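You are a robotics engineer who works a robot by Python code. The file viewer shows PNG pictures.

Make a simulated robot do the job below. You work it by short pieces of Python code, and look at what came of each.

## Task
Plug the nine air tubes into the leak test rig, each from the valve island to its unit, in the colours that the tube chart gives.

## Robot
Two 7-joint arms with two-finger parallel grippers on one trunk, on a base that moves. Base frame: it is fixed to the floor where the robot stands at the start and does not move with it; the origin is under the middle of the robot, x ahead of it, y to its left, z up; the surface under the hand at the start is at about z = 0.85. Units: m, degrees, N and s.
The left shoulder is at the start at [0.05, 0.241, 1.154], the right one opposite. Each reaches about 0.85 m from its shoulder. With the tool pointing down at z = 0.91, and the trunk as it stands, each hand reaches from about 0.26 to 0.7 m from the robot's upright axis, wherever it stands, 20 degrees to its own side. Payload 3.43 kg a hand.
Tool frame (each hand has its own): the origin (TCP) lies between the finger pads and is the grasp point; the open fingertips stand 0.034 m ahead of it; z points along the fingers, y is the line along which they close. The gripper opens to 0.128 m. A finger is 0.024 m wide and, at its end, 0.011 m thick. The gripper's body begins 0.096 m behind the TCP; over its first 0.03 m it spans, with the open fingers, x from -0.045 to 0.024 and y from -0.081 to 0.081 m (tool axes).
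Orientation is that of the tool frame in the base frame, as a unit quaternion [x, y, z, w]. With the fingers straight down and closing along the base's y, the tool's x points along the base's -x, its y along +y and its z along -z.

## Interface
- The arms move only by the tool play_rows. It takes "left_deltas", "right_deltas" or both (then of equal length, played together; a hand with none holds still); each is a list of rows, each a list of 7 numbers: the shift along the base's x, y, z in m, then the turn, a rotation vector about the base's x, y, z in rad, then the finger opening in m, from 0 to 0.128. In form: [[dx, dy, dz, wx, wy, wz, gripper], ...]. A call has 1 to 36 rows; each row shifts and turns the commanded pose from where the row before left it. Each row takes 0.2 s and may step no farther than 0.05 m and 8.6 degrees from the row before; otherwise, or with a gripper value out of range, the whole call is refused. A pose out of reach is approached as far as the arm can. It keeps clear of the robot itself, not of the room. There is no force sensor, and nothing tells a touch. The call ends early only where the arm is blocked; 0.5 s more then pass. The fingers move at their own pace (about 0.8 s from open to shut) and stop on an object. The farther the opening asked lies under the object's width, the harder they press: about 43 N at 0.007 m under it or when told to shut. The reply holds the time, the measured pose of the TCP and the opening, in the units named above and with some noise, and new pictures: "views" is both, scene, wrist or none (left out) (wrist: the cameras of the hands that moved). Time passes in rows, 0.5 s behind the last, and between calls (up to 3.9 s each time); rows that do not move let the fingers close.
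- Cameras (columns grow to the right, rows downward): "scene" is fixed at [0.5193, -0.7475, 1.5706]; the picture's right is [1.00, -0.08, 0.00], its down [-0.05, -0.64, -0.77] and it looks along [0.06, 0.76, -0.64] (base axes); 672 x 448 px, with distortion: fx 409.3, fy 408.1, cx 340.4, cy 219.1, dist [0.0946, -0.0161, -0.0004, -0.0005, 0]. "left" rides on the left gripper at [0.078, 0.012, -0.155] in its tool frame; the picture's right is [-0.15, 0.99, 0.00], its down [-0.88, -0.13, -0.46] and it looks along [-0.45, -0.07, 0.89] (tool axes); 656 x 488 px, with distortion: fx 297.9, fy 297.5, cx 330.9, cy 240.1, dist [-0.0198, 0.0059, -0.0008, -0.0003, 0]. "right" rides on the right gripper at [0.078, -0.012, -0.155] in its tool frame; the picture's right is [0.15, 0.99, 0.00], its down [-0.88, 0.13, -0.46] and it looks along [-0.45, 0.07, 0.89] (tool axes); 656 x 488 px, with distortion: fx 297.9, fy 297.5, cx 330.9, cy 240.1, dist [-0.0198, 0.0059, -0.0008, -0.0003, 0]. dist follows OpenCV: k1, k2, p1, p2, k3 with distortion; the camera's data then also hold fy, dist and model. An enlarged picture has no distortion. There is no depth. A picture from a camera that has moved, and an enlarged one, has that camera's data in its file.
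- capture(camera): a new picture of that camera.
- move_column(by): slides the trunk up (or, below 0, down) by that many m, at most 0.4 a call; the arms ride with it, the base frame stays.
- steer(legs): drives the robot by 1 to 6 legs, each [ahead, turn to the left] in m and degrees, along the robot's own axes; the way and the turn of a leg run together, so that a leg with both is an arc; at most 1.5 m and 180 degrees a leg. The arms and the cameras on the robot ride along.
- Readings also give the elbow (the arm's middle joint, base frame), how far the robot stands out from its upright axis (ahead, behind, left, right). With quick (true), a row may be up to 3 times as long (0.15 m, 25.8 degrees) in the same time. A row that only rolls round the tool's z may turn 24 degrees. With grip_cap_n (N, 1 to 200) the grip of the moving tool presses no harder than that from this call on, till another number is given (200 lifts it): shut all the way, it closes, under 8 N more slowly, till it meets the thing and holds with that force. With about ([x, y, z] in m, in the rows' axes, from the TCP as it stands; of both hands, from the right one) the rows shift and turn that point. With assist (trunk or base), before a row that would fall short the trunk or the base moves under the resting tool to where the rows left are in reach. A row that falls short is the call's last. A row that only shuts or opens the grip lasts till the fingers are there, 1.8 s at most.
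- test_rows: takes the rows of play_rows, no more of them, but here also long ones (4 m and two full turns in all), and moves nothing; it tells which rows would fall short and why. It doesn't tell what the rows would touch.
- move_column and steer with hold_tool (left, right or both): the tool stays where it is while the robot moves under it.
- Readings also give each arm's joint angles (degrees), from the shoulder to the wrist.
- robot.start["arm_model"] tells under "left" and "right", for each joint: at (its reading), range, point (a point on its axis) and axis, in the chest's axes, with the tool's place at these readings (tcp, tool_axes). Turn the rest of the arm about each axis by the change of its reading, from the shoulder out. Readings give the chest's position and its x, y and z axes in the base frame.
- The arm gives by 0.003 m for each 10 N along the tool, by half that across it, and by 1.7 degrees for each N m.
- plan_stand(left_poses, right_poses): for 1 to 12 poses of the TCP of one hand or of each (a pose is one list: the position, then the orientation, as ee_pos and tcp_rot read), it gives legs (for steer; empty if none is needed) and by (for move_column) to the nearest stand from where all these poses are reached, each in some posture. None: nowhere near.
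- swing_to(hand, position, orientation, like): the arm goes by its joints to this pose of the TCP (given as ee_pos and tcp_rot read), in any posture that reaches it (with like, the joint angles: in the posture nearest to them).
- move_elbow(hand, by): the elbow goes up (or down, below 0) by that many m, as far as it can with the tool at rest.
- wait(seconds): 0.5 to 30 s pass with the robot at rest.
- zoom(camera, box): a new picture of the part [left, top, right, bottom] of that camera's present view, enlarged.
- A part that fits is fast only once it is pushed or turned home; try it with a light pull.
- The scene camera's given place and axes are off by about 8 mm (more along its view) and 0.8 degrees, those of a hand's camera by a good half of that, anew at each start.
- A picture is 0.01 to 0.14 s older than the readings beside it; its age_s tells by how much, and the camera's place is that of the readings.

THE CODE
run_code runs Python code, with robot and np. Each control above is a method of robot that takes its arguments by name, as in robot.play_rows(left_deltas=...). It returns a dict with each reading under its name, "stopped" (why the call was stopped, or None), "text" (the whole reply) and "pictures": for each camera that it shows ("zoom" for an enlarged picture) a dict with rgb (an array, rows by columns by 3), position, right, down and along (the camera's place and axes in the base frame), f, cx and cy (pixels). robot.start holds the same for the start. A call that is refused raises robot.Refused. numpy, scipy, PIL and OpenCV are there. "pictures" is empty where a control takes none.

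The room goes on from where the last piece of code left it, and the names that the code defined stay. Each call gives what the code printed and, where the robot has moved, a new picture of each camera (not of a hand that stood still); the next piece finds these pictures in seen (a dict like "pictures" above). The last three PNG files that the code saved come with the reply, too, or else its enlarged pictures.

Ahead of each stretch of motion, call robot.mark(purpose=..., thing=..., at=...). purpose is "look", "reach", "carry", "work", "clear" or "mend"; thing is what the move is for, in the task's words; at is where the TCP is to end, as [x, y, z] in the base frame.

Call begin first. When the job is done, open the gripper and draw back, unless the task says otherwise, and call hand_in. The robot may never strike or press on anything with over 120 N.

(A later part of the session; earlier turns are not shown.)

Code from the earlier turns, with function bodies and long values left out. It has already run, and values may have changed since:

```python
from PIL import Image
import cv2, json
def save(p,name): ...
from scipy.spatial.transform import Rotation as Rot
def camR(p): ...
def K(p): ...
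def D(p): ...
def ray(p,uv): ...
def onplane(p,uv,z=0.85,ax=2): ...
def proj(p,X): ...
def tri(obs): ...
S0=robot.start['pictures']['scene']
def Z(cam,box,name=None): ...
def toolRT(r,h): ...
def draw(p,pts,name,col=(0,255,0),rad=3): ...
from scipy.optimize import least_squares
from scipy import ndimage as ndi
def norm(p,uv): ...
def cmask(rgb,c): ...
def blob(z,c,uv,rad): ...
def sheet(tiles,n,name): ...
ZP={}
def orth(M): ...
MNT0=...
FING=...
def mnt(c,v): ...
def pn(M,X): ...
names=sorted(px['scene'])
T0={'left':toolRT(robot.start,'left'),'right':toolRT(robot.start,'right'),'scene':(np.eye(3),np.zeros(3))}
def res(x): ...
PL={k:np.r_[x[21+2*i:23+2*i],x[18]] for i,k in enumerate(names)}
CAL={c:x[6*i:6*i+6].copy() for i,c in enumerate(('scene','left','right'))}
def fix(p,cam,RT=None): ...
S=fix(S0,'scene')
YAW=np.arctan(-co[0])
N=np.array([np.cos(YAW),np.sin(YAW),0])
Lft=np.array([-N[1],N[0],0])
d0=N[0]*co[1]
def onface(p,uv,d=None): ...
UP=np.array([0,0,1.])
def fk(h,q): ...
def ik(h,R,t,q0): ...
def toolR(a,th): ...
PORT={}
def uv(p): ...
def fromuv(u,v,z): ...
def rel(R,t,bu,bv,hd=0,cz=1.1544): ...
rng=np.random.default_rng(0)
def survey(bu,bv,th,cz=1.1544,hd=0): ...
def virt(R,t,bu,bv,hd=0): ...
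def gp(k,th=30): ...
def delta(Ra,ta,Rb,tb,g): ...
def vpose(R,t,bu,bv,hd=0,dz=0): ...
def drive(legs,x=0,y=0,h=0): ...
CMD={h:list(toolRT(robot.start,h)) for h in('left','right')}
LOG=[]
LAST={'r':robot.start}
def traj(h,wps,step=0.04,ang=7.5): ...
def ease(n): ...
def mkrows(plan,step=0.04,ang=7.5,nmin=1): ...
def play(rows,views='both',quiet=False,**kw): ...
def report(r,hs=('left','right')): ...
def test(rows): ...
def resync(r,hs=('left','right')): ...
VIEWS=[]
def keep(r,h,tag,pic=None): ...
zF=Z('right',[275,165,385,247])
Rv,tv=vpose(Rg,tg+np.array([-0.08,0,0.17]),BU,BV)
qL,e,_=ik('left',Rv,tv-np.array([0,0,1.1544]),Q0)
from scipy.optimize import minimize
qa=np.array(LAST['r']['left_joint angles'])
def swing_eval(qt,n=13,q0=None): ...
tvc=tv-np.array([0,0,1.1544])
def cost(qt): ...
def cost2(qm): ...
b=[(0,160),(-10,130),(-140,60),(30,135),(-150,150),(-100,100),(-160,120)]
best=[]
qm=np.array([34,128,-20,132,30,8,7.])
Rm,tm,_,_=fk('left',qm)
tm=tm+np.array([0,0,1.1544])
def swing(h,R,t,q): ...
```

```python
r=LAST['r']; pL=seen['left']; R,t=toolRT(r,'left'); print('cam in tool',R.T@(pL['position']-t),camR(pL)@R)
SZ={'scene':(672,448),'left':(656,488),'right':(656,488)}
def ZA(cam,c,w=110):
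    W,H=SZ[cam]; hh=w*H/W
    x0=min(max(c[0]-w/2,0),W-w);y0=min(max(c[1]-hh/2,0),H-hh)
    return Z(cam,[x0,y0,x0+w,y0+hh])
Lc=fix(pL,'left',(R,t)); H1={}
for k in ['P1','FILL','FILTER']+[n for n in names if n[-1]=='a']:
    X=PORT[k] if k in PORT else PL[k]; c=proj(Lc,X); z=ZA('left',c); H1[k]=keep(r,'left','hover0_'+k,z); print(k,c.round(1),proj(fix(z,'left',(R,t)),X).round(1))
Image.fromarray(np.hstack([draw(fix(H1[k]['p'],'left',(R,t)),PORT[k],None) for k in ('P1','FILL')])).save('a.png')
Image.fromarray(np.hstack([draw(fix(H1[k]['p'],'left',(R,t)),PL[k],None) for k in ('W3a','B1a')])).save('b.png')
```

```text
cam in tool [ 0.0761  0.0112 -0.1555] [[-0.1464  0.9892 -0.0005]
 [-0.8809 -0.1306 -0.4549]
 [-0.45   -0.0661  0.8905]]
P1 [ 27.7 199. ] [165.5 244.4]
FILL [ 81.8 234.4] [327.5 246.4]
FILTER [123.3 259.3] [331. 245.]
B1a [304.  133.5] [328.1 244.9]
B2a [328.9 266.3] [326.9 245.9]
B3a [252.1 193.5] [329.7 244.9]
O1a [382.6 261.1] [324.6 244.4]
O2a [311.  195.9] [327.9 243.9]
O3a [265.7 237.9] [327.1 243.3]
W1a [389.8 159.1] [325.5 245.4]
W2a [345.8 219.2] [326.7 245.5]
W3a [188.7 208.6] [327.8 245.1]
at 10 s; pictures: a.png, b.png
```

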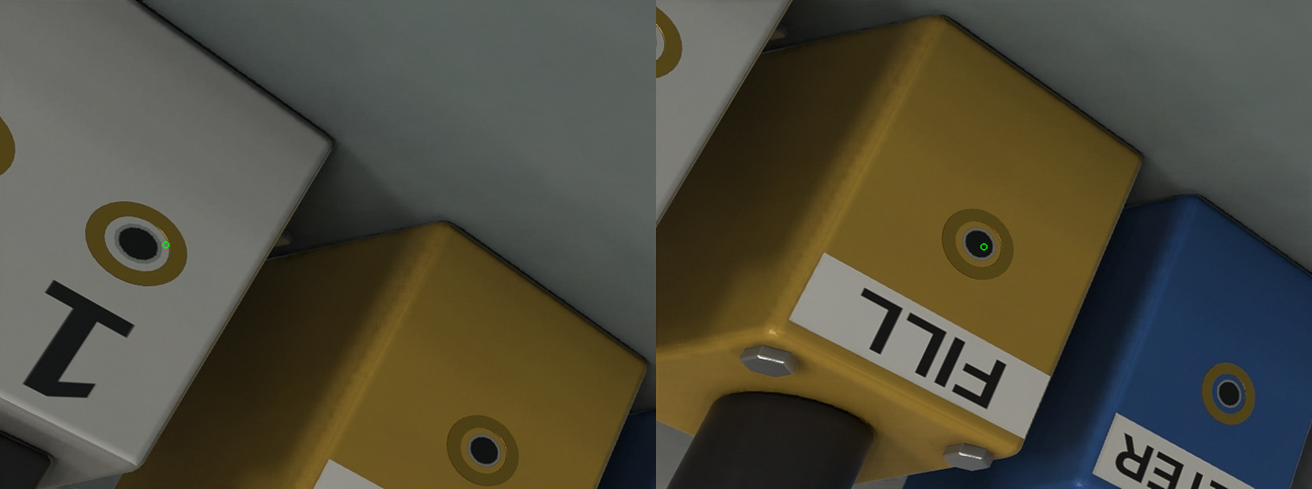

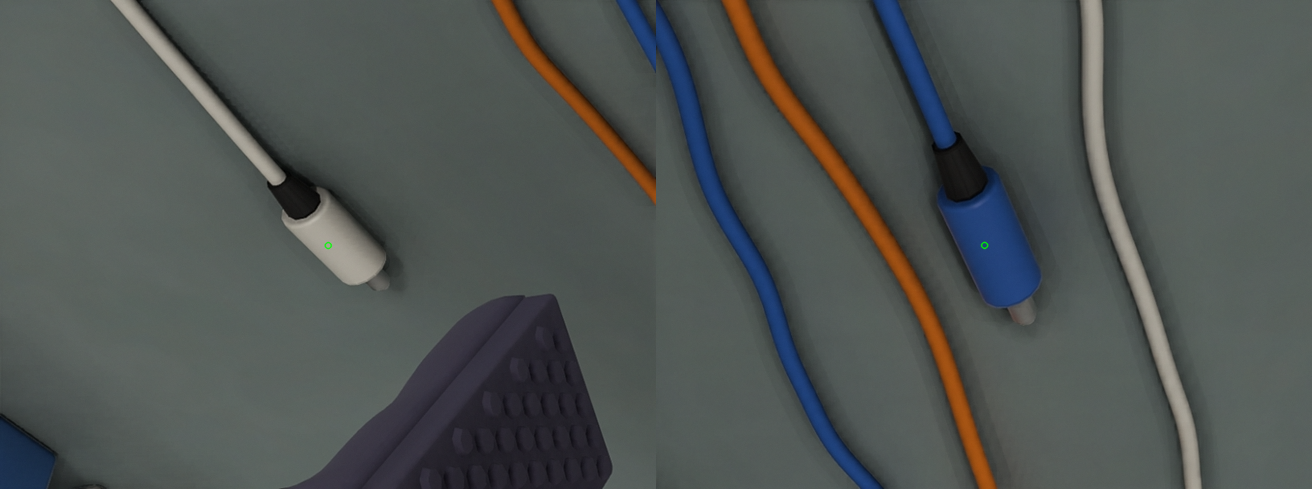

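```python
DIM=dict(r=0.00675,L=0.025,ring=0.007,hole=0.00275)
def unit(v): v=np.asarray(v,float); return v/np.linalg.norm(v)
def pz(p,X):
    c=(X-p['position'])@camR(p).T; return c[...,:2]/c[...,2:]*p['f']+np.array([p['cx'],p['cy']])
def plug_contour(p,c,a,r=None,L=None,fil=0.0006):
    r=r or DIM['r']; L=L or DIM['L']; v=unit(c-p['position']); w=unit(np.cross(a,v)); u=np.cross(w,a); # u: across the axis, away from the camera
    va=v@a; segs=[]
    ss=np.linspace(-L/2+0.002,L/2-0.002,14)
    for sg in(1,-1): segs.append((c+ss[:,None]*a+sg*r*w,np.tile(a,(14,1)),np.tile(sg*w,(14,1)),'side'))
    for e in(1,-1):
        m=e*(a-va*v); uu=u*np.sign(u@m+1e-12); far=(e*va>0.15)
        ph=np.radians(np.linspace(15,165,21))
        if not far: ph=ph[np.abs(np.cos(ph))>(0.5 if e>0 else 0.78)]
        rad=np.cos(ph)[:,None]*w+np.sin(ph)[:,None]*uu; tan=-np.sin(ph)[:,None]*w+np.cos(ph)[:,None]*uu
        n=np.cross(tan,v); n/=np.linalg.norm(n,axis=1)[:,None]; n*=np.sign(np.sum(n*(rad+e*a*0.5),1))[:,None]
        segs.append((c+e*(L/2-fil)*a+(r-fil)*rad+fil*n,tan,n,'front' if e>0 else 'rear'))
    X=np.vstack([s[0] for s in segs]); T=np.vstack([s[1] for s in segs]); O=np.vstack([s[2] for s in segs]); lab=sum([[s[3]]*len(s[0]) for s in segs],[])
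    x=pz(p,X); tt=pz(p,X+1e-4*T)-x; n=np.c_[tt[:,1],-tt[:,0]]; n/=np.linalg.norm(n,axis=1)[:,None]; n*=np.sign(np.sum(n*(pz(p,X+1e-4*O)-x),1))[:,None]
    return x,n,np.array(lab)
def circ_contour(p,c,r,n=36):
    ph=np.linspace(0,2*np.pi,n,endpoint=False); rad=np.cos(ph)[:,None]*Lft+np.sin(ph)[:,None]*UP; tan=-np.sin(ph)[:,None]*Lft+np.cos(ph)[:,None]*UP
    X=c+r*rad; x=pz(p,X); tt=pz(p,X+1e-4*tan)-x; nn=np.c_[tt[:,1],-tt[:,0]]; nn/=np.linalg.norm(nn,axis=1)[:,None]; nn*=np.sign(np.sum(nn*(x-pz(p,c)),1))[:,None]
    return x,nn
def grads(rgb,sg=1.0):
    a=np.sqrt(rgb.astype(np.float32)+4)*16; y=a.mean(2,keepdims=True); a=np.concatenate([y,(a-y)*1.8],2)
    return ndi.gaussian_filter(a,(sg,sg,0),order=(0,1,0)),ndi.gaussian_filter(a,(sg,sg,0),order=(1,0,0))
def samp(G,x,n):
    sh=x.shape[:-1]; xx=x.reshape(-1,2).astype(np.float32); nn=np.broadcast_to(n,x.shape).reshape(-1,2)
    g=[np.stack([ndi.map_coordinates(Gi[...,k],[xx[:,1],xx[:,0]],order=1) for k in range(4)],1) for Gi in G]
    return np.linalg.norm(g[0]*nn[:,:1]+g[1]*nn[:,1:],axis=1).reshape(sh)
def snap(G,x,n,W):
    s=np.arange(-W,W+.01,0.25); g=samp(G,x[:,None]+s[None,:,None]*n[:,None],n[:,None])
    i=np.argmax(g*np.exp(-0.5*(s/(W*0.8))**2),1)
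    for _ in range(6):
        j=np.clip(i[:,None]+np.array([-1,0,1]),0,len(s)-1); i=j[np.arange(len(i)),np.argmax(np.take_along_axis(g,j,1),1)]
    gm=g[np.arange(len(i)),i]
    return x+s[i][:,None]*n, np.clip(gm/4,0,1)*((i>0)&(i<len(s)-1))
def coarse(G,x,n,W,st=2):
    d=np.arange(-W,W+1,st); dd=np.stack(np.meshgrid(d,d),-1).reshape(-1,2)
    sc=np.minimum(samp(G,x[None]+dd[:,None],n[None]),6).mean(1); return dd[np.argmax(sc)],sc.max()
def axis(yaw,pitch=0): return np.array([np.cos(yaw)*np.cos(pitch),np.sin(yaw)*np.cos(pitch),np.sin(pitch)])
def fit_plug_table(p,c,yaw,W=24,dims=False,mask=None):
    G=grads(p['rgb']); G2=grads(p['rgb'],2.0); z=c[2]
    if W:
        x,n,_=plug_contour(p,c,axis(yaw)); d,sc=coarse(G2,x,n,W); c=onplane(p,pz(p,c)+d,z)
    v=np.array([c[0],c[1],yaw,DIM['r'],DIM['L']])
    for Wd in(7,5,3,3):
        f=lambda v:plug_contour(p,np.r_[v[:2],z],axis(v[2]),v[3],v[4])
        x,n,lab=f(v); e,w=snap(G,x,n,Wd); v0=v.copy()
        if mask is not None: w=w*mask(e)
        def rs(v):
            xx=f(v)[0]
            if len(xx)!=len(e): xx=x+5
            return np.r_[np.sum((xx-e)*n,1)*w,(v[3]-DIM['r'])/(0.001 if dims else 0.00005),(v[4]-DIM['L'])/(0.003 if dims else 0.0002)]
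        s=least_squares(rs,v,x_scale=[1e-3,1e-3,0.05,1e-3,1e-3],loss='cauchy',f_scale=0.8); v=s.x
    return dict(c=np.r_[v[:2],z],yaw=v[2],r=v[3],L=v[4],err=np.median(np.abs(s.fun[:-2])),x=f(v)[0],px=pz(p,np.r_[v[:2],z]))
def fit_port(p,c,W=30,dims=False,mask=None,d=None):
    G=grads(p['rgb']); G2=grads(p['rgb'],1.5); d=c@N if d is None else d
    def f(v):
        cc=fromuv(d,v[0],v[1]); a=circ_contour(p,cc,v[2]); b=circ_contour(p,cc,v[3],24); return np.vstack([a[0],b[0]]),np.vstack([a[1],b[1]])
    v=np.array([c@Lft,c[2],DIM['ring'],DIM['hole']])
    if W:
        x,n=f(v); dd,sc=coarse(G2,x,n,W,1 if W<25 else 2); c=onface(p,pz(p,fromuv(d,v[0],v[1]))+dd,d); v[:2]=c@Lft,c[2]
    sc=np.ptp(f(v)[0],axis=0).min()/60
    for Wd in(4,3,2.5):
        x,n=f(v); e,w=snap(G,x,n,max(1.5,Wd*min(1,sc)))
        if mask is not None: w=w*mask(e)
        s=least_squares(lambda v:np.r_[np.sum((f(v)[0]-e)*n,1)*w,(v[2]-DIM['ring'])/(0.001 if dims else 0.0001),(v[3]-DIM['hole'])/(0.001 if dims else 0.0001)],v,x_scale=1e-3,loss='cauchy',f_scale=0.8); v=s.x
    cc=fromuv(d,v[0],v[1])
    return dict(c=cc,ring=v[2],hole=v[3],err=np.median(np.abs(s.fun[:-2])),x=f(v)[0],px=pz(p,cc))
def tile(p,fit,name='',size=200,out=240,gain=1.3):
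    k=out/size; c=fit['px']; M=np.array([[k,0,out/2-k*c[0]],[0,k,out/2-k*c[1]]])
    im=cv2.warpAffine(p['rgb'],M,(out,out),flags=cv2.INTER_CUBIC); im=np.clip(im*float(gain),0,255).astype(np.uint8)
    for u in np.vstack([fit['x'],c]): 
        q=M@np.r_[u,1]; cv2.circle(im,(int(q[0]*16),int(q[1]*16)),12,(0,255,0),-1,cv2.LINE_AA,4)
    cv2.putText(im,name,(2,14),0,0.5,(255,255,0)); return im
PY={}
for k in names: PY[k]=np.arctan2(*(PL[k]-PL[k[:2]+('b' if k[2]=='a' else 'a')])[1::-1])
tiles=[]
for k,V in H1.items():
    p=fix(V['p'],'left',V['RT'])
    if k in PORT: f=fit_port(p,PORT[k],36,True); print(k,uv(f['c']),f['ring'],f['hole'],f['err'])
    else: f=fit_plug_table(p,PL[k],PY[k],dims=True); print(k,(f['c']-PL[k])*1000,np.degrees(f['yaw']-PY[k]).round(1),round(f['r'],5),round(f['L'],5),round(f['err'],2)); PY[k]=f['yaw']
    V['fit']=f; tiles.append(tile(p,f,k))
sheet(tiles,4,'a.png')
```

```text
P1 [0.8062 0.2312 0.8928] 0.007074169197748897 0.0026135704649796073 0.17298219096028838
FILL [0.8062 0.3047 0.8929] 0.007049866845292557 0.0023159075171407745 0.1905766274569197
FILTER [0.8062 0.3837 0.8939] 0.007051850735087705 0.00257606351612844 0.16360128305401733
B1a [-1.3977 -1.3938  0.    ] 1.6 0.00636 0.02365 0.27
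B2a [-2.4127 -6.3212  0.    ] -0.0 0.00622 0.02395 0.04
B3a [-2.3202 -2.5835  0.    ] 0.1 0.00624 0.02401 0.22
O1a [-1.9998 -5.8871  0.    ] 0.3 0.0063 0.024 0.24
O2a [-1.8242 -3.089   0.    ] -0.8 0.00631 0.02365 0.17
O3a [-2.7111 -4.8941  0.    ] 0.2 0.00626 0.02379 0.04
W1a [-1.3475 -3.8702  0.    ] 0.0 0.00645 0.02388 0.24
W2a [-1.9937 -4.1991  0.    ] 0.2 0.00641 0.02357 0.21
W3a [-3.2297 -2.7319  0.    ] 0.2 0.00638 0.02375 0.21
at 10 s; pictures: a.png
```

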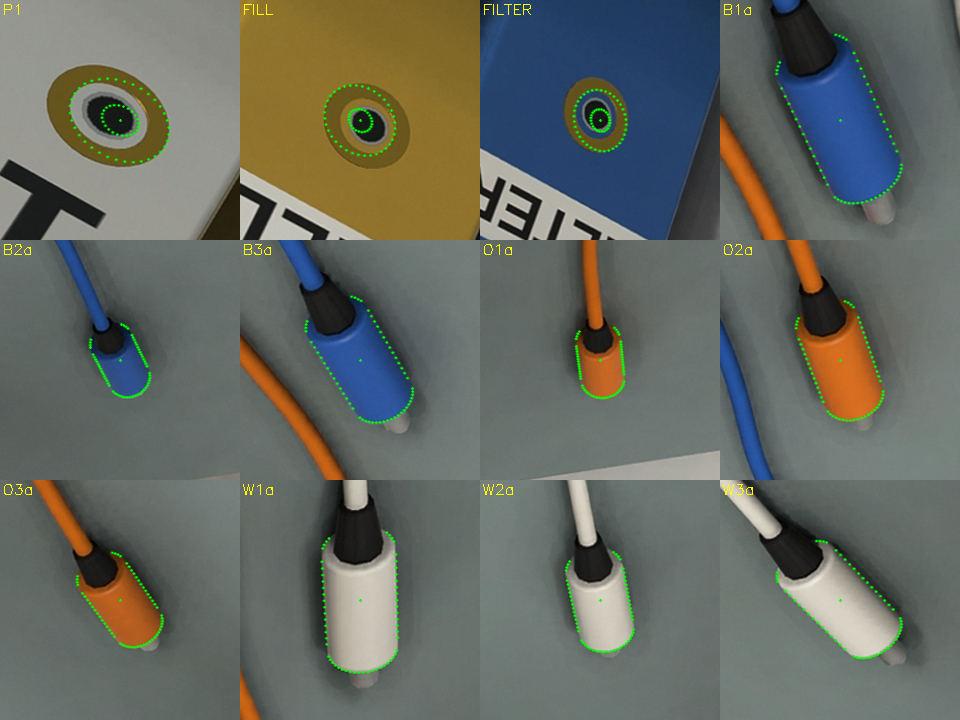

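```python
DIM.update(r=0.0064,L=0.024,ring=0.0085,hole=0.0033)
tiles=[]
for k in ('P1','FILL','FILTER'):
    V=H1[k]; p=fix(V['p'],'left',V['RT']); f=fit_port(p,PORT[k],36,True); print(k,uv(f['c']),f['ring'],f['hole'],f['err']); V['fit']=f; tiles.append(tile(p,f,k))
DIM['ring']=np.mean([H1[k]['fit']['ring'] for k in('P1','FILL','FILTER')]);DIM['hole']=np.mean([H1[k]['fit']['hole'] for k in('P1','FILL','FILTER')])
SP={}
for k in PORT:
    z=ZA('scene',proj(S,PORT[k]),112); p=fix(z,'scene'); f=fit_port(p,PORT[k],6); SP[k]=(z,f); tiles.append(tile(p,f,k,80)); print(k,uv(f['c']),round(f['err'],2))
sheet(tiles,6,'a.png')
tiles=[]; F0={}
for (cam,k),(z,c) in ZP.items():
    p=fix(z,cam,T0[cam]); f=fit_plug_table(p,PL[k],PY[k],12); F0[cam,k]=f; tiles.append(cv2.resize(tile(p,f,cam[0]+k,130),(160,160),interpolation=cv2.INTER_AREA))
V=VIEWS[1]; p=fix(V['p'],'right',V['RT']); f=fit_plug_table(p,PL['B1b'],PY['B1b'],40); V['fit']=f; tiles.append(cv2.resize(tile(p,f,'B1b',300),(160,160),interpolation=cv2.INTER_AREA))
sheet(tiles,8,'b.png')
```

```text
P1 [0.8062 0.2296 0.8931] 0.008588221329605772 0.003241990660951472 0.2550928078024276
FILL [0.8062 0.3064 0.8931] 0.008658760590448298 0.0032311055354858438 0.2643672961629618
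FILTER [0.8062 0.3823 0.8932] 0.00862841721807841 0.0032265465100220292 0.21351206947989665
P1 [0.8062 0.2336 0.8905] 0.27
P2 [0.8062 0.2026 0.8903] 0.26
P3 [0.8062 0.1718 0.8901] 0.27
P4 [0.8062 0.1407 0.8901] 0.25
P5 [0.8062 0.1097 0.8899] 0.26
P6 [0.8062 0.0789 0.8894] 0.26
P7 [0.8062 0.0477 0.8894] 0.25
P8 [0.8062 0.0165 0.8894] 0.25
P9 [ 0.8062 -0.0148  0.8893] 0.25
VENT [ 0.8062 -0.0907  0.8886] 0.37
SEAL [ 0.8062 -0.1613  0.8884] 0.25
SENSOR [ 0.8062 -0.2316  0.8877] 0.27
TANK [ 0.8062 -0.3023  0.8876] 0.26
LIFT [ 0.8062 -0.3733  0.8871] 0.25
CLAMP [0.8062 0.5325 0.8923] 0.48
GAUGE [0.8062 0.458  0.892 ] 0.28
FILTER [0.8062 0.3837 0.8915] 0.34
FILL [0.8062 0.309  0.8912] 0.22
at 10 s; pictures: a.png, b.png
```

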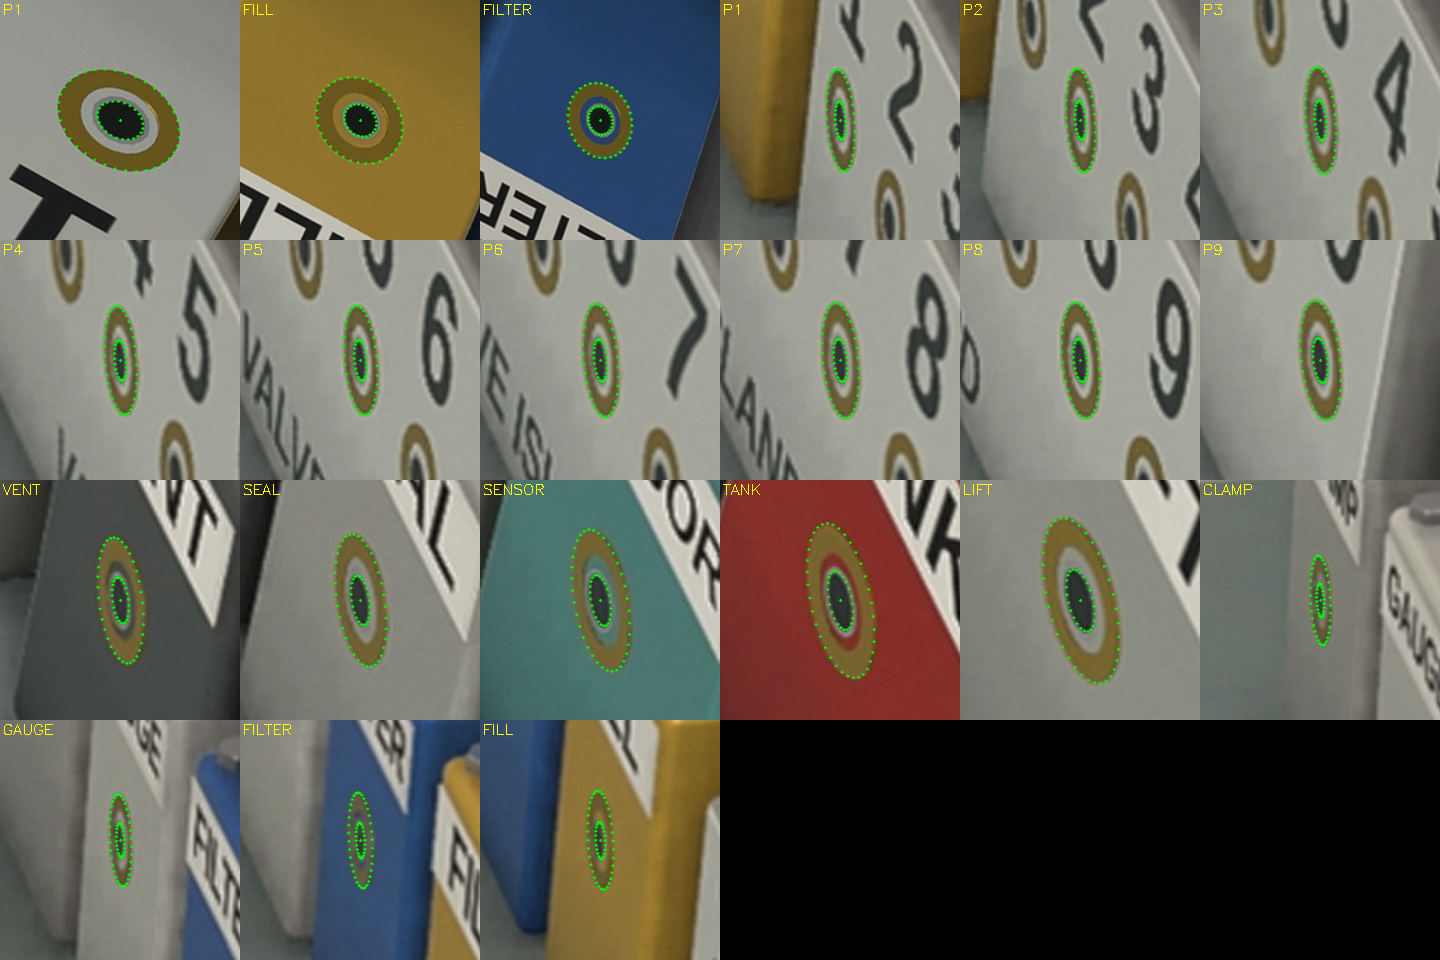

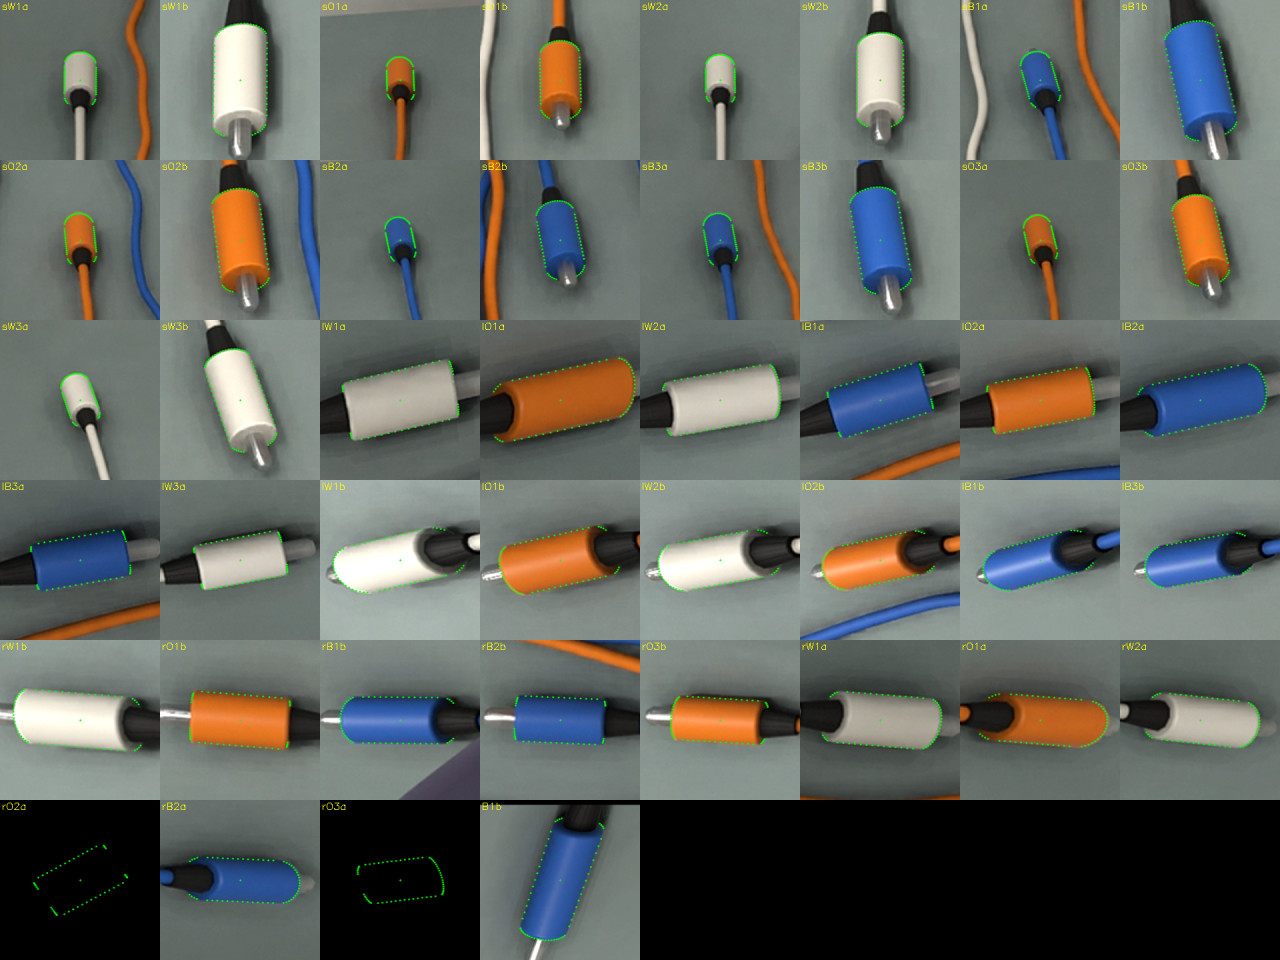

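```python
def pose_est(r,h,pic=None,cmd=None):
    R,t=toolRT(r,h); Rs=[R]; ts=[t]; w=[1.]
    p=pic if pic is not None else r.get('pictures',{}).get(h)
    if p is not None:
        R2=orth(camR(p)).T@MNT0[h][0]; Rs.append(R2); ts.append(p['position']-R@MNT0[h][1]); w.append(0.7)
    if cmd is not None: Rs.append(cmd[0]); ts.append(cmd[1]); w.append(1.)
    w=np.array(w)/sum(w); return Rot.from_matrix(np.array(Rs)).mean(w).as_matrix(), w@np.array(ts)
FR={}; OBS=[]
FR['left0']=pose_est(robot.start,'left'); FR['right0']=pose_est(robot.start,'right')
FR['left1']=pose_est(r,'left',pL,CMD['left']); FR['right1']=pose_est(LOG[0][0],'right')
def nz(p,px): return (np.array(px)-[p['cx'],p['cy']])/p['f']
for (cam,k),f in F0.items():
    if (cam,k) in(('right','O2a'),('right','O3a')): continue
    OBS.append((None if cam=='scene' else cam+'0',cam,k,nz(ZP[cam,k][0],f['px']),0.0005))
for k,(z,f) in SP.items(): OBS.append((None,'scene',k,nz(z,f['px']),0.0003))
for k,V in H1.items(): OBS.append(('left1','left',k,nz(V['p'],V['fit']['px']),0.0006))
V=VIEWS[1]; OBS.append(('right1','right','B1b',nz(V['p'],V['fit']['px']),0.001))
FING+= [('right',(0.012,-0.0178,0.034),nz(zF,(161,186))),('right',(0.012,0.0178,0.034),nz(zF,(492,233)))]
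pnames=list(PORT); GEO=dict(zp=0.857,d=d0,yaw=YAW,zport=0.89)
def BA(verbose=True):
    global N,Lft,d0,YAW
    fr=list(FR); pk=sorted({o[2] for o in OBS if o[2] not in PORT}); cams=('scene','left','right')
    i_f=24; i_p=i_f+6*len(fr); i_q=i_p+2*len(pk)
    x0=np.r_[np.concatenate([CAL[c] for c in cams]),GEO['zp'],GEO['d'],GEO['yaw'],GEO['zport'],0.001,0,np.zeros(6*len(fr)),np.concatenate([PL[k][:2] for k in pk]),[PORT[k]@Lft for k in pnames]]
    oc=np.array([cams.index(o[1]) for o in OBS]); of=np.array([fr.index(o[0]) if o[0] else len(fr) for o in OBS]); op=np.array([(pk+pnames).index(o[2]) for o in OBS])
    on=np.array([o[3] for o in OBS]); osg=np.array([o[4] for o in OBS])
    FRR=np.array([FR[f][0] for f in fr]+[np.eye(3)]); FRt=np.array([FR[f][1] for f in fr]+[np.zeros(3)])
    fc=np.array([cams.index(f[0]) for f in FING]); fX=np.array([f[1] for f in FING]); fn=np.array([f[2] for f in FING])
    def unpack(x):
        M=[mnt(c,x[6*i:6*i+6]) for i,c in enumerate(cams)]; MR=np.array([m[0] for m in M]); Mt=np.array([m[1] for m in M])
        df=np.vstack([x[i_f:i_p].reshape(-1,6),np.zeros(6)]); R=Rot.from_rotvec(df[:,:3]).as_matrix()@FRR; t=FRt+df[:,3:]
        n=np.array([np.cos(x[20]),np.sin(x[20]),0]); l=np.array([-n[1],n[0],0])
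        P=np.vstack([np.c_[x[i_p:i_q].reshape(-1,2),np.full(len(pk),x[18])],x[19]*n+x[i_q:,None]*l+x[21]*UP])
        return MR,Mt,R,t,P,df
    def rs(x):
        MR,Mt,R,t,P,df=unpack(x)
        Xt=np.einsum('nji,nj->ni',R[of],P[op]-t[of]); c=np.einsum('nij,nj->ni',MR[oc],Xt-Mt[oc]); r1=(c[:,:2]/c[:,2:]-on)/osg[:,None]
        X=fX+np.sign(fX)*np.array([x[23],x[22],0]); c=np.einsum('nij,nj->ni',MR[fc],X-Mt[fc]); r2=(c[:,:2]/c[:,2:]-fn)/0.0012
        return np.r_[r1.ravel(),r2.ravel(),x[0:3]/np.radians(0.6),x[3:6]/0.007,x[6:9]/np.radians(0.35),x[9:12]/0.004,x[12:15]/np.radians(0.35),x[15:18]/0.004,x[22:24]/0.001,(df[:-1,:3]/np.radians(0.12)).ravel(),(df[:-1,3:]/0.0006).ravel()]
    s=least_squares(rs,x0,loss='soft_l1',f_scale=2,x_scale=0.001); x=s.x; sd=np.sqrt(np.diag(np.linalg.inv(s.jac.T@s.jac)))
    MR,Mt,R,t,P,df=unpack(x)
    for i,c in enumerate(cams): CAL[c]=x[6*i:6*i+6].copy()
    GEO.update(zp=x[18],d=x[19],yaw=x[20],zport=x[21],pad=x[22],padx=x[23]); YAW=x[20]; d0=x[19]; N=axis(YAW); Lft=np.array([-N[1],N[0],0])
    for k,p in zip(pk+pnames,P): (PORT if k in PORT else PL)[k]=p
    global FRS; FRS={f:(R[i],t[i]) for i,f in enumerate(fr)}
    if verbose:
        for i,c in enumerate(cams): print(c,np.degrees(x[6*i:6*i+3]).round(2),(x[6*i+3:6*i+6]*1000).round(1),'+-',np.degrees(sd[6*i:6*i+3]).round(2),(sd[6*i+3:6*i+6]*1000).round(1))
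        print('zplug %.4f d %.4f yaw %.3f zport %.4f'%(x[18],x[19],np.degrees(x[20]),x[21]),'sd',sd[18:22],'pad',x[22:24])
        rr=s.fun[:2*len(OBS)].reshape(-1,2); print('rms',np.sqrt((rr**2).mean()).round(2),'bad',[(o[:3],e.round(1).tolist()) for o,e in zip(OBS,rr) if np.abs(e).max()>3])
        print('frames',{f:(np.degrees(df[i,:3]).round(2).tolist(),(df[i,3:]*1000).round(1).tolist()) for i,f in list(enumerate(fr))[-4:]})
BA(); print({k:round(PORT[k]@Lft,4) for k in PORT})
```

```text
scene [ 0.53 -0.59 -0.15] [ 0.9  3.6 -5.7] +- [0.07 0.08 0.08] [1.6 1.5 2. ]
left [ 0.    0.28 -0.04] [0.4 6.2 0.6] +- [0.1  0.11 0.07] [0.4 0.4 0.6]
right [ 0.01 -0.48 -0.04] [-0.7  1.1  0.5] +- [0.14 0.13 0.08] [0.6 0.5 0.5]
zplug 0.8569 d 0.8018 yaw 3.918 zport 0.8983 sd [0.0011 0.0011 0.0014 0.001 ] pad [ 0.0011 -0.0003]
rms 0.16 bad []
frames {'left0': ([-0.02, 0.03, 0.03], [-0.0, 0.3, -0.4]), 'right0': ([0.03, -0.01, 0.07], [-0.2, -0.1, 0.3]), 'left1': ([0.02, -0.03, -0.03], [0.2, -0.4, 0.2]), 'right1': ([0.01, 0.01, 0.01], [-0.0, 0.1, -0.1])}
{'P1': np.float64(0.2289), 'P2': np.float64(0.1978), 'P3': np.float64(0.1669), 'P4': np.float64(0.136), 'P5': np.float64(0.1049), 'P6': np.float64(0.0738), 'P7': np.float64(0.0428), 'P8': np.float64(0.0119), 'P9': np.float64(-0.0192), 'VENT': np.float64(-0.095), 'SEAL': np.float64(-0.1651), 'SENSOR': np.float64(-0.235), 'TANK': np.float64(-0.3049), 'LIFT': np.float64(-0.3751), 'CLAMP': np.float64(0.5298), 'GAUGE': np.float64(0.4548), 'FILTER': np.float64(0.3798), 'FILL': np.float64(0.3048)}
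at 10 s; pictures: none, as the robot has not moved
```

```python
S=fix(S0,'scene'); print([uv(p) for p in onplane(S,[(240,117),(225,444)])])
BU,BV=0.16,0.105; goal=fromuv(BU,BV,0)
s=least_squares(lambda v:drive([[0.02,54],[v[0],0],[v[1],np.degrees(YAW)-54]])[-1,:2]-goal[:2],[0.05,0.1]); print(s.x)
legs=[[0.02,54.],[float(s.x[0]),0.],[float(s.x[1]),float(np.degrees(YAW)-54)]]
tr=drive(legs)
for name,pt in dict(hip=(0.08,-0.21),hipback=(-0.13,-0.2),front=(0.09,0.0)).items():
    P=np.c_[tr[:,0]+pt[0]*np.cos(tr[:,2])-pt[1]*np.sin(tr[:,2]),tr[:,1]+pt[0]*np.sin(tr[:,2])+pt[1]*np.cos(tr[:,2])]; print(name,'max u',(P@N[:2]).max())
for name,pt in dict(lhand=(0.51,0.22),lelbow=(0.3,0.42),rhand=(0.5,-0.45)).items():
    P=np.c_[tr[:,0]+pt[0]*np.cos(tr[:,2])-pt[1]*np.sin(tr[:,2]),tr[:,1]+pt[0]*np.sin(tr[:,2])+pt[1]*np.cos(tr[:,2])]; print(name,'max u',(P@N[:2]).max(),'max v',(P@Lft[:2]).max())
def chest(r): return orth(np.array(r['chest axes']).T),np.array(r['chest position'])
def ride(r0,r1):
    Ra,ta=chest(r0); Rb,tb=chest(r1)
    for h in CMD: CMD[h]=[Rb@Ra.T@CMD[h][0],Rb@Ra.T@(CMD[h][1]-ta)+tb]
    LAST['r']=r1
if 0<s.x[0]<0.15 and 0<s.x[1]<0.2:
    r0=LAST['r']; robot.mark(purpose='reach',thing='white tube',at=(gp('W3a')[1]+np.array([-0.08,0,0.17])).tolist())
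    r=robot.steer(legs=legs); ride(r0,r); print(r['text']); report(r); print(uv(np.array(r['chest position'])))
```

```text
[array([0.3315, 0.6868, 0.85  ]), array([ 0.3343, -0.4725,  0.85  ])]
[0.0663 0.1137]
hip max u 0.2731201575655144
hipback max u 0.13024866606866492
front max u 0.24999999977819182
lhand max u 0.6699999997781922 max v 0.5907343157304971
lelbow max u 0.45999999977819245 max v 0.6014949240723193
rhand max u 0.7536196937695648 max v 0.15312926686070094
time: 16.2
left_ee_pos: [0.5718, 0.3538, 1.0567]
left_tcp_rot: [0.7, -0.665, -0.189, -0.179]
left_gripper_width: 0.1278
left_joint angles: [130.3, 23.2, -120.9, 101.2, -68.7, 100.3, -26.9]
left_elbow: [0.4166, 0.4775, 1.3359]
right_ee_pos: [0.6149, -0.2804, 1.0564]
right_tcp_rot: [0.665, 0.701, -0.177, 0.187]
right_gripper_width: 0.0355
right_joint angles: [134.0, 54.4, -127.2, 104.4, -89.6, 104.4, -51.1]
right_elbow: [0.3785, -0.3578, 1.2803]
trunk travel left (down, up): [-0.325, 0.076]
robot x, y, heading: [0.1552, 0.1171, 2.9]
stands out: [0.509, 0.28, 0.415, 0.557]
chest position: [0.154, 0.1168, 1.1541]
chest axes: [[0.9986, 0.0529, 0.0001], [-0.0529, 0.9986, -0.0001], [-0.0001, 0.0001, 1.0]]
left t=16.2 uvz [0.5946 0.3139 1.0567] err mm [ 1.5 -1.2  0.7] deg [ 0.18  0.07 -0.08] g 0.1278 q [130, 23, -121, 101, -69, 100, -27]
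right t=16.2 uvz [ 0.5943 -0.3218  1.0564] err mm [ 3.3 -0.4  0.3] deg [ 0.16 -0.01 -0.  ] g 0.0355 q [134, 54, -127, 104, -90, 104, -51]
[0.1616 0.106  1.1541]
at 16 s; pictures: scene, right, left
```

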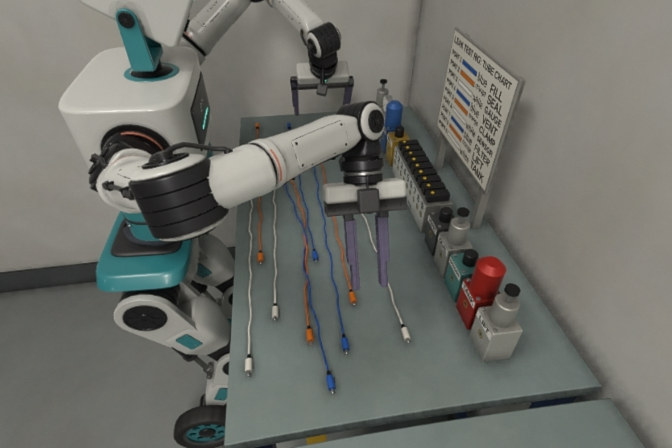

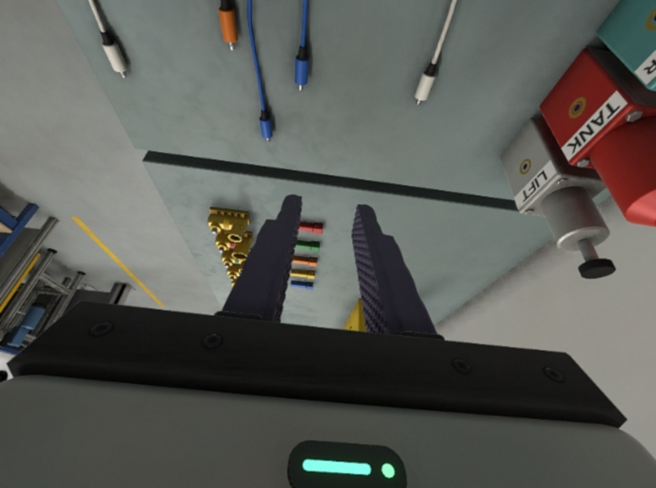

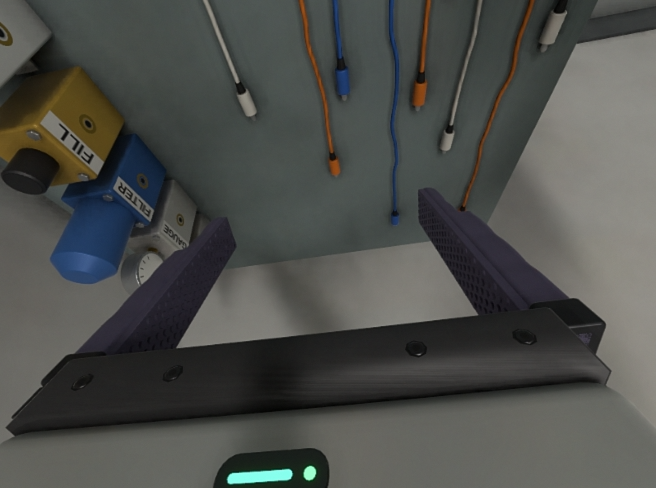

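```python
def plug_contour(p,c,a,r=None,L=None,fil=0.0006,top=None):
    r=r or DIM['r']; L=L or DIM['L']; v=unit(c-p['position']); w=unit(np.cross(a,v)); u=np.cross(w,a)
    va=v@a; vt=va if top is None else top; segs=[]
    ss=np.linspace(-L/2+0.002,L/2-0.002,14)
    for sg in(1,-1): segs.append((c+ss[:,None]*a+sg*r*w,np.tile(a,(14,1)),np.tile(sg*w,(14,1)),'side'))
    for e in(1,-1):
        m=e*(a-va*v); uu=u*np.sign(u@m+1e-12); far=(e*vt>0.15)
        ph=np.radians(np.linspace(15,165,21))
        if not far: ph=ph[np.abs(np.cos(ph))>(0.5 if e>0 else 0.78)]
        rad=np.cos(ph)[:,None]*w+np.sin(ph)[:,None]*uu; tan=-np.sin(ph)[:,None]*w+np.cos(ph)[:,None]*uu
        n=np.cross(tan,v); n/=np.linalg.norm(n,axis=1)[:,None]; n*=np.sign(np.sum(n*(rad+e*a*0.5),1))[:,None]
        segs.append((c+e*(L/2-fil)*a+(r-fil)*rad+fil*n,tan,n,'front' if e>0 else 'rear'))
    X=np.vstack([s[0] for s in segs]); T=np.vstack([s[1] for s in segs]); O=np.vstack([s[2] for s in segs]); lab=sum([[s[3]]*len(s[0]) for s in segs],[])
    x=pz(p,X); tt=pz(p,X+1e-4*T)-x; n=np.c_[tt[:,1],-tt[:,0]]; n/=np.linalg.norm(n,axis=1)[:,None]; n*=np.sign(np.sum(n*(pz(p,X+1e-4*O)-x),1))[:,None]
    return x,n,np.array(lab)
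def fit_plug_table(p,c,yaw,W=24,dims=False,mask=None,yaws=(0,)):
    G=grads(p['rgb']); G2=grads(p['rgb'],2.0); z=c[2]
    if W:
        best=None
        for dy in yaws:
            x,n,_=plug_contour(p,c,axis(yaw+np.radians(dy))); d,sc=coarse(G2,x,n,W,2 if W<40 else 3)
            if best is None or sc>best[0]: best=(sc,d,dy)
        c=onplane(p,pz(p,c)+best[1],z); yaw=yaw+np.radians(best[2])
    v=np.array([c[0],c[1],yaw,DIM['r'],DIM['L']]); top=unit(c-p['position'])@axis(yaw)
    f=lambda v:plug_contour(p,np.r_[v[:2],z],axis(v[2]),v[3],v[4],top=top)
    for Wd in(7,5,3,3):
        x,n,lab=f(v); e,w=snap(G,x,n,Wd); v0=v.copy()
        if mask is not None: w=w*mask(e)
        sc=np.array([1e-3,1e-3,0.05,1e-3,1e-3])
        def rs(d):
            v=v0+d*sc
            return np.r_[np.sum((f(v)[0]-e)*n,1)*w,(v[3]-DIM['r'])/(0.001 if dims else 0.0001),(v[4]-DIM['L'])/(0.003 if dims else 0.0004)]
        s=least_squares(rs,np.zeros(5),bounds=(-4,4),loss='cauchy',f_scale=0.8); v=v0+s.x*sc
    return dict(c=np.r_[v[:2],z],yaw=v[2],r=v[3],L=v[4],err=np.median(np.abs(s.fun[:-2])),good=np.mean((np.abs(s.fun[:-2])<1)&(w>0.3)),x=f(v)[0],px=pz(p,np.r_[v[:2],z]))
def observe(r,h,keys,tag,add=True,pic=None,cmd=None,W=24,yaws=(0,)):
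    pic=pic if pic is not None else r['pictures'][h]; RT=pose_est(r,h,pic,cmd); P=fix(pic,h,RT); tiles=[]; out={}
    if add: FR[tag]=RT
    for k in keys:
        X=PORT[k] if k in PORT else PL[k]; z=ZA(h,proj(P,X)); p=fix(z,h,RT)
        f=fit_port(p,X,W) if k in PORT else fit_plug_table(p,X,PY[k],W,yaws=yaws); out[k]=f; f['z']=z
        print(' ',h,k,'d_uvz mm',(uv(f['c']-X)*1000).round(1),'err',round(f['err'],2),'' if k in PORT else 'yaw %.1f (%.1f) r %.2f L %.1f good %.2f'%(np.degrees(f['yaw']),np.degrees(f['yaw']-PY[k]),f['r']*1e3,f['L']*1e3,f['good']))
        if add: OBS.append((tag,h,k,nz(z,f['px']),0.0006))
        tiles.append(tile(p,f,k,max(160,np.ptp(f['x'],axis=0).max()*1.4)))
    return out,tiles
for k in names:
    ys=[f['yaw'] for (c,kk),f in F0.items() if kk==k and (c,kk) not in(('right','O2a'),('right','O3a'))]; PY[k]=np.median(ys)
oL,t1=observe(r,'left',['W3a','O3a','B3a','O2a','W2a','B2a','W1a','FILL','FILTER','GAUGE'],'left2')
oR,t2=observe(r,'right',['W3b','B3b','B1b','O2b','W1b','LIFT','TANK'],'right2')
sheet(t1+t2,6,'a.png'); BA()
```

```text
Traceback (most recent call last):
  File "code29", line 48, in <module>
    oL,t1=observe(r,'left',['W3a','O3a','B3a','O2a','W2a','B2a','W1a','FILL','FILTER','GAUGE'],'left2')
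          ~~~~~~~^^^^^^^^^^^^^^^^^^^^^^^^^^^^^^^^^^^^^^^^^^^^^^^^^^^^^^^^^^^^^^^^^^^^^^^^^^^^^^^^^^^^^^
  File "code29", line 37, in observe
    pic=pic if pic is not None else r['pictures'][h]; RT=pose_est(r,h,pic,cmd); P=fix(pic,h,RT); tiles=[]; out={}
                                    ~~~~~~~~~~~~~^^^
KeyError: 'left'
at 16 s; pictures: none, as the robot has not moved
```

```python
def cap(h): return robot.capture(camera=h)['pictures'][h]
oL,t1=observe(r,'left',['W3a','O3a','B3a','O2a','W2a','B2a','W1a','FILL','FILTER','GAUGE'],'left2',pic=cap('left'))
oR,t2=observe(r,'right',['W3b','B3b','B1b','O2b','W1b','LIFT','TANK'],'right2',pic=cap('right'))
sheet(t1+t2,6,'a.png'); BA()
```

```text
left W3a d_uvz mm [0.6 1.  0. ] err 0.25 yaw 94.8 (0.1) r 6.48 L 24.0 good 1.00
  left O3a d_uvz mm [0.4 1.1 0. ] err 0.22 yaw 94.0 (0.1) r 6.42 L 23.8 good 0.98
  left B3a d_uvz mm [0.5 0.9 0. ] err 0.26 yaw 92.9 (0.0) r 6.46 L 23.9 good 0.96
  left O2a d_uvz mm [0.5 0.8 0. ] err 0.24 yaw 93.1 (0.2) r 6.46 L 23.8 good 0.96
  left W2a d_uvz mm [0.3 0.9 0. ] err 0.24 yaw 92.0 (0.1) r 6.50 L 23.9 good 1.00
  left B2a d_uvz mm [0.2 1.1 0. ] err 0.23 yaw 95.6 (0.3) r 6.35 L 23.9 good 1.00
  left W1a d_uvz mm [0.3 0.5 0. ] err 0.25 yaw 94.0 (0.1) r 6.44 L 24.1 good 0.95
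  left FILL d_uvz mm [0.  0.6 0.7] err 0.49 
  left FILTER d_uvz mm [-0.   0.5  0.6] err 0.25 
  left GAUGE d_uvz mm [0.  0.4 0.6] err 0.44 
  right W3b d_uvz mm [ 0.8 -0.4  0. ] err 0.21 yaw -85.2 (-0.2) r 6.42 L 24.1 good 0.98
  right B3b d_uvz mm [ 1.  -0.3  0. ] err 0.24 yaw -87.6 (-0.6) r 6.39 L 24.0 good 1.00
  right B1b d_uvz mm [ 0.9 -0.2  0. ] err 0.28 yaw -82.6 (-0.5) r 6.39 L 23.8 good 0.98
  right O2b d_uvz mm [ 1.1 -0.4  0. ] err 0.24 yaw -85.9 (-0.2) r 6.45 L 23.9 good 0.98
  right W1b d_uvz mm [ 1.1 -0.3  0. ] err 0.24 yaw -86.3 (-0.2) r 6.45 L 24.0 good 0.96
  right LIFT d_uvz mm [0.  0.1 0.4] err 0.36 
  right TANK d_uvz mm [ 0.  -0.4  0.3] err 0.26 
scene [ 0.51 -0.56 -0.14] [ 1.8  2.7 -5.7] +- [0.05 0.07 0.06] [1.3 1.1 1.4]
left [ 0.    0.28 -0.04] [0.5 6.2 0.5] +- [0.08 0.09 0.07] [0.4 0.4 0.4]
right [ 0.01 -0.52 -0.04] [-0.6  0.9  0.3] +- [0.12 0.11 0.07] [0.5 0.4 0.4]
zplug 0.8564 d 0.8025 yaw 3.934 zport 0.8980 sd [0.0007 0.0008 0.0011 0.0007] pad [ 0.0011 -0.0003]
rms 0.17 bad []
frames {'left1': ([0.03, -0.03, -0.01], [0.4, -0.2, 0.1]), 'right1': ([-0.0, -0.02, -0.01], [0.1, -0.0, 0.1]), 'left2': ([-0.02, -0.0, -0.04], [-0.1, -0.2, -0.3]), 'right2': ([0.03, -0.0, 0.01], [-0.3, 0.1, 0.2])}
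at 16 s; pictures: a.png
```

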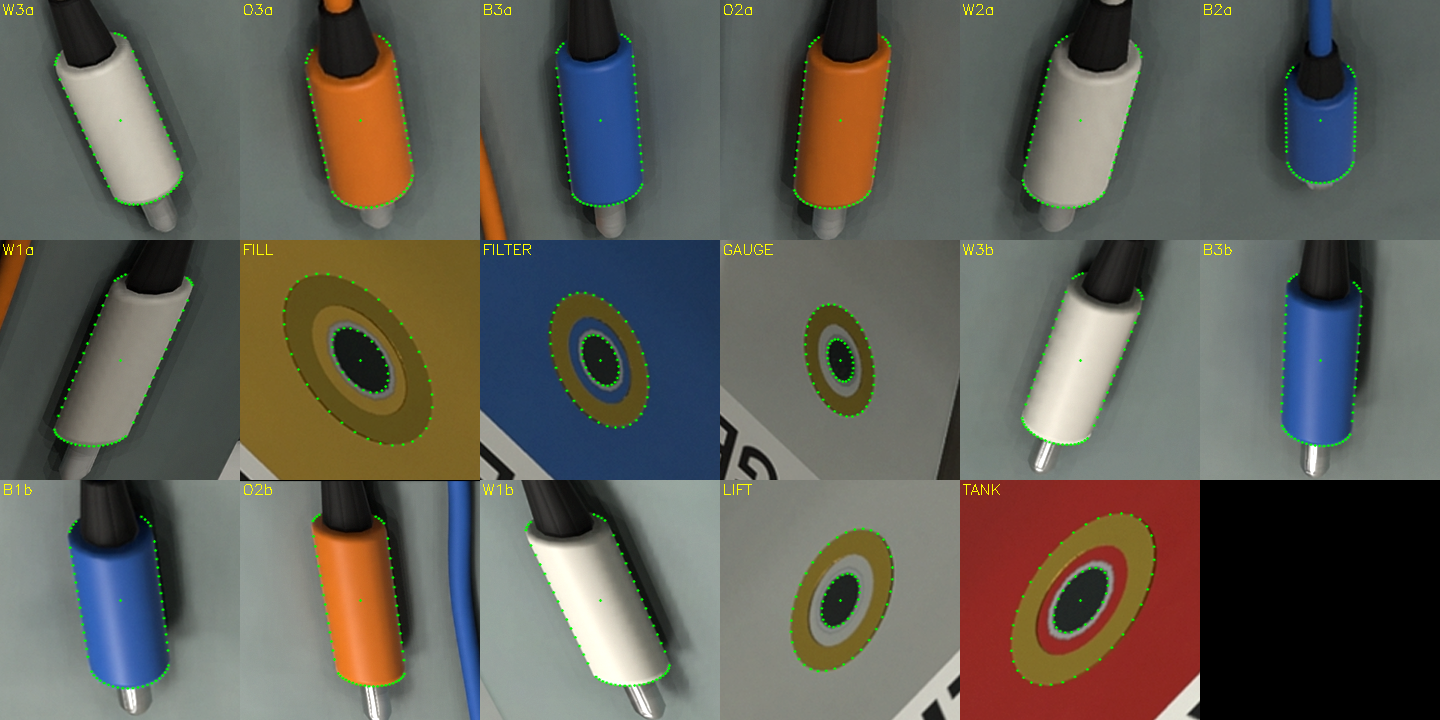

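```python
DIM['r']=0.00645
for o in (oL,oR):
    for k,f in o.items():
        if k in PY: PY[k]=f['yaw']
CMD['left']=[a.copy() for a in FRS['left2']]; CMD['right']=[a.copy() for a in FRS['right2']]
TH=30; ZT=0.8500
def grasp(k,clear=0.0012,back=0.0009):
    a=axis(PY[k]); R=toolR(a,TH); tip=PL[k]-back*a; tip[2]=ZT+clear+0.012*np.sin(np.radians(TH))
    return R,tip-0.034*R[:,2]
GL,GRr=grasp('W3a'),grasp('W3b')
rows=mkrows({'left':[(GL[0],GL[1]+0.06*UP,0.04),(GL[0],GL[1]+0.025*UP,0.032)],'right':[(GRr[0],GRr[1]+0.06*UP,0.032),(GRr[0],GRr[1]+0.025*UP,0.032)]},step=0.03)
print(len(rows['left']))
if test(rows):
    robot.mark(purpose='reach',thing='white tube, both plugs',at=GL[1].tolist())
    r=play(rows)
    oL,t1=observe(r,'left',['W3a'],'left3',cmd=CMD['left'],W=36); oR,t2=observe(r,'right',['W3b'],'right3',cmd=CMD['right'],W=36)
    sheet(t1+t2,2,'a.png')
```

```text
7
left t=18.2 uvz [0.6669 0.3198 0.9107] err mm [-0.   0.  -0.9] deg [-0.07  0.29  0.05] g 0.0374 q [110, 17, -127, 85, -81, 89, -29]
right t=18.2 uvz [ 0.6761 -0.3111  0.9102] err mm [-0.9  0.4 -1.4] deg [-0.19 -0.09 -0.04] g 0.0318 q [109, 43, -126, 87, -98, 87, -50]
  left W3a d_uvz mm [-0.5  0.1  0. ] err 0.24 yaw 94.7 (-0.1) r 6.46 L 24.0 good 1.00
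  right W3b d_uvz mm [ 0.2 -0.4  0. ] err 0.23 yaw -85.3 (-0.1) r 6.49 L 23.8 good 0.93
at 18 s; pictures: scene, right, left, a.png
```

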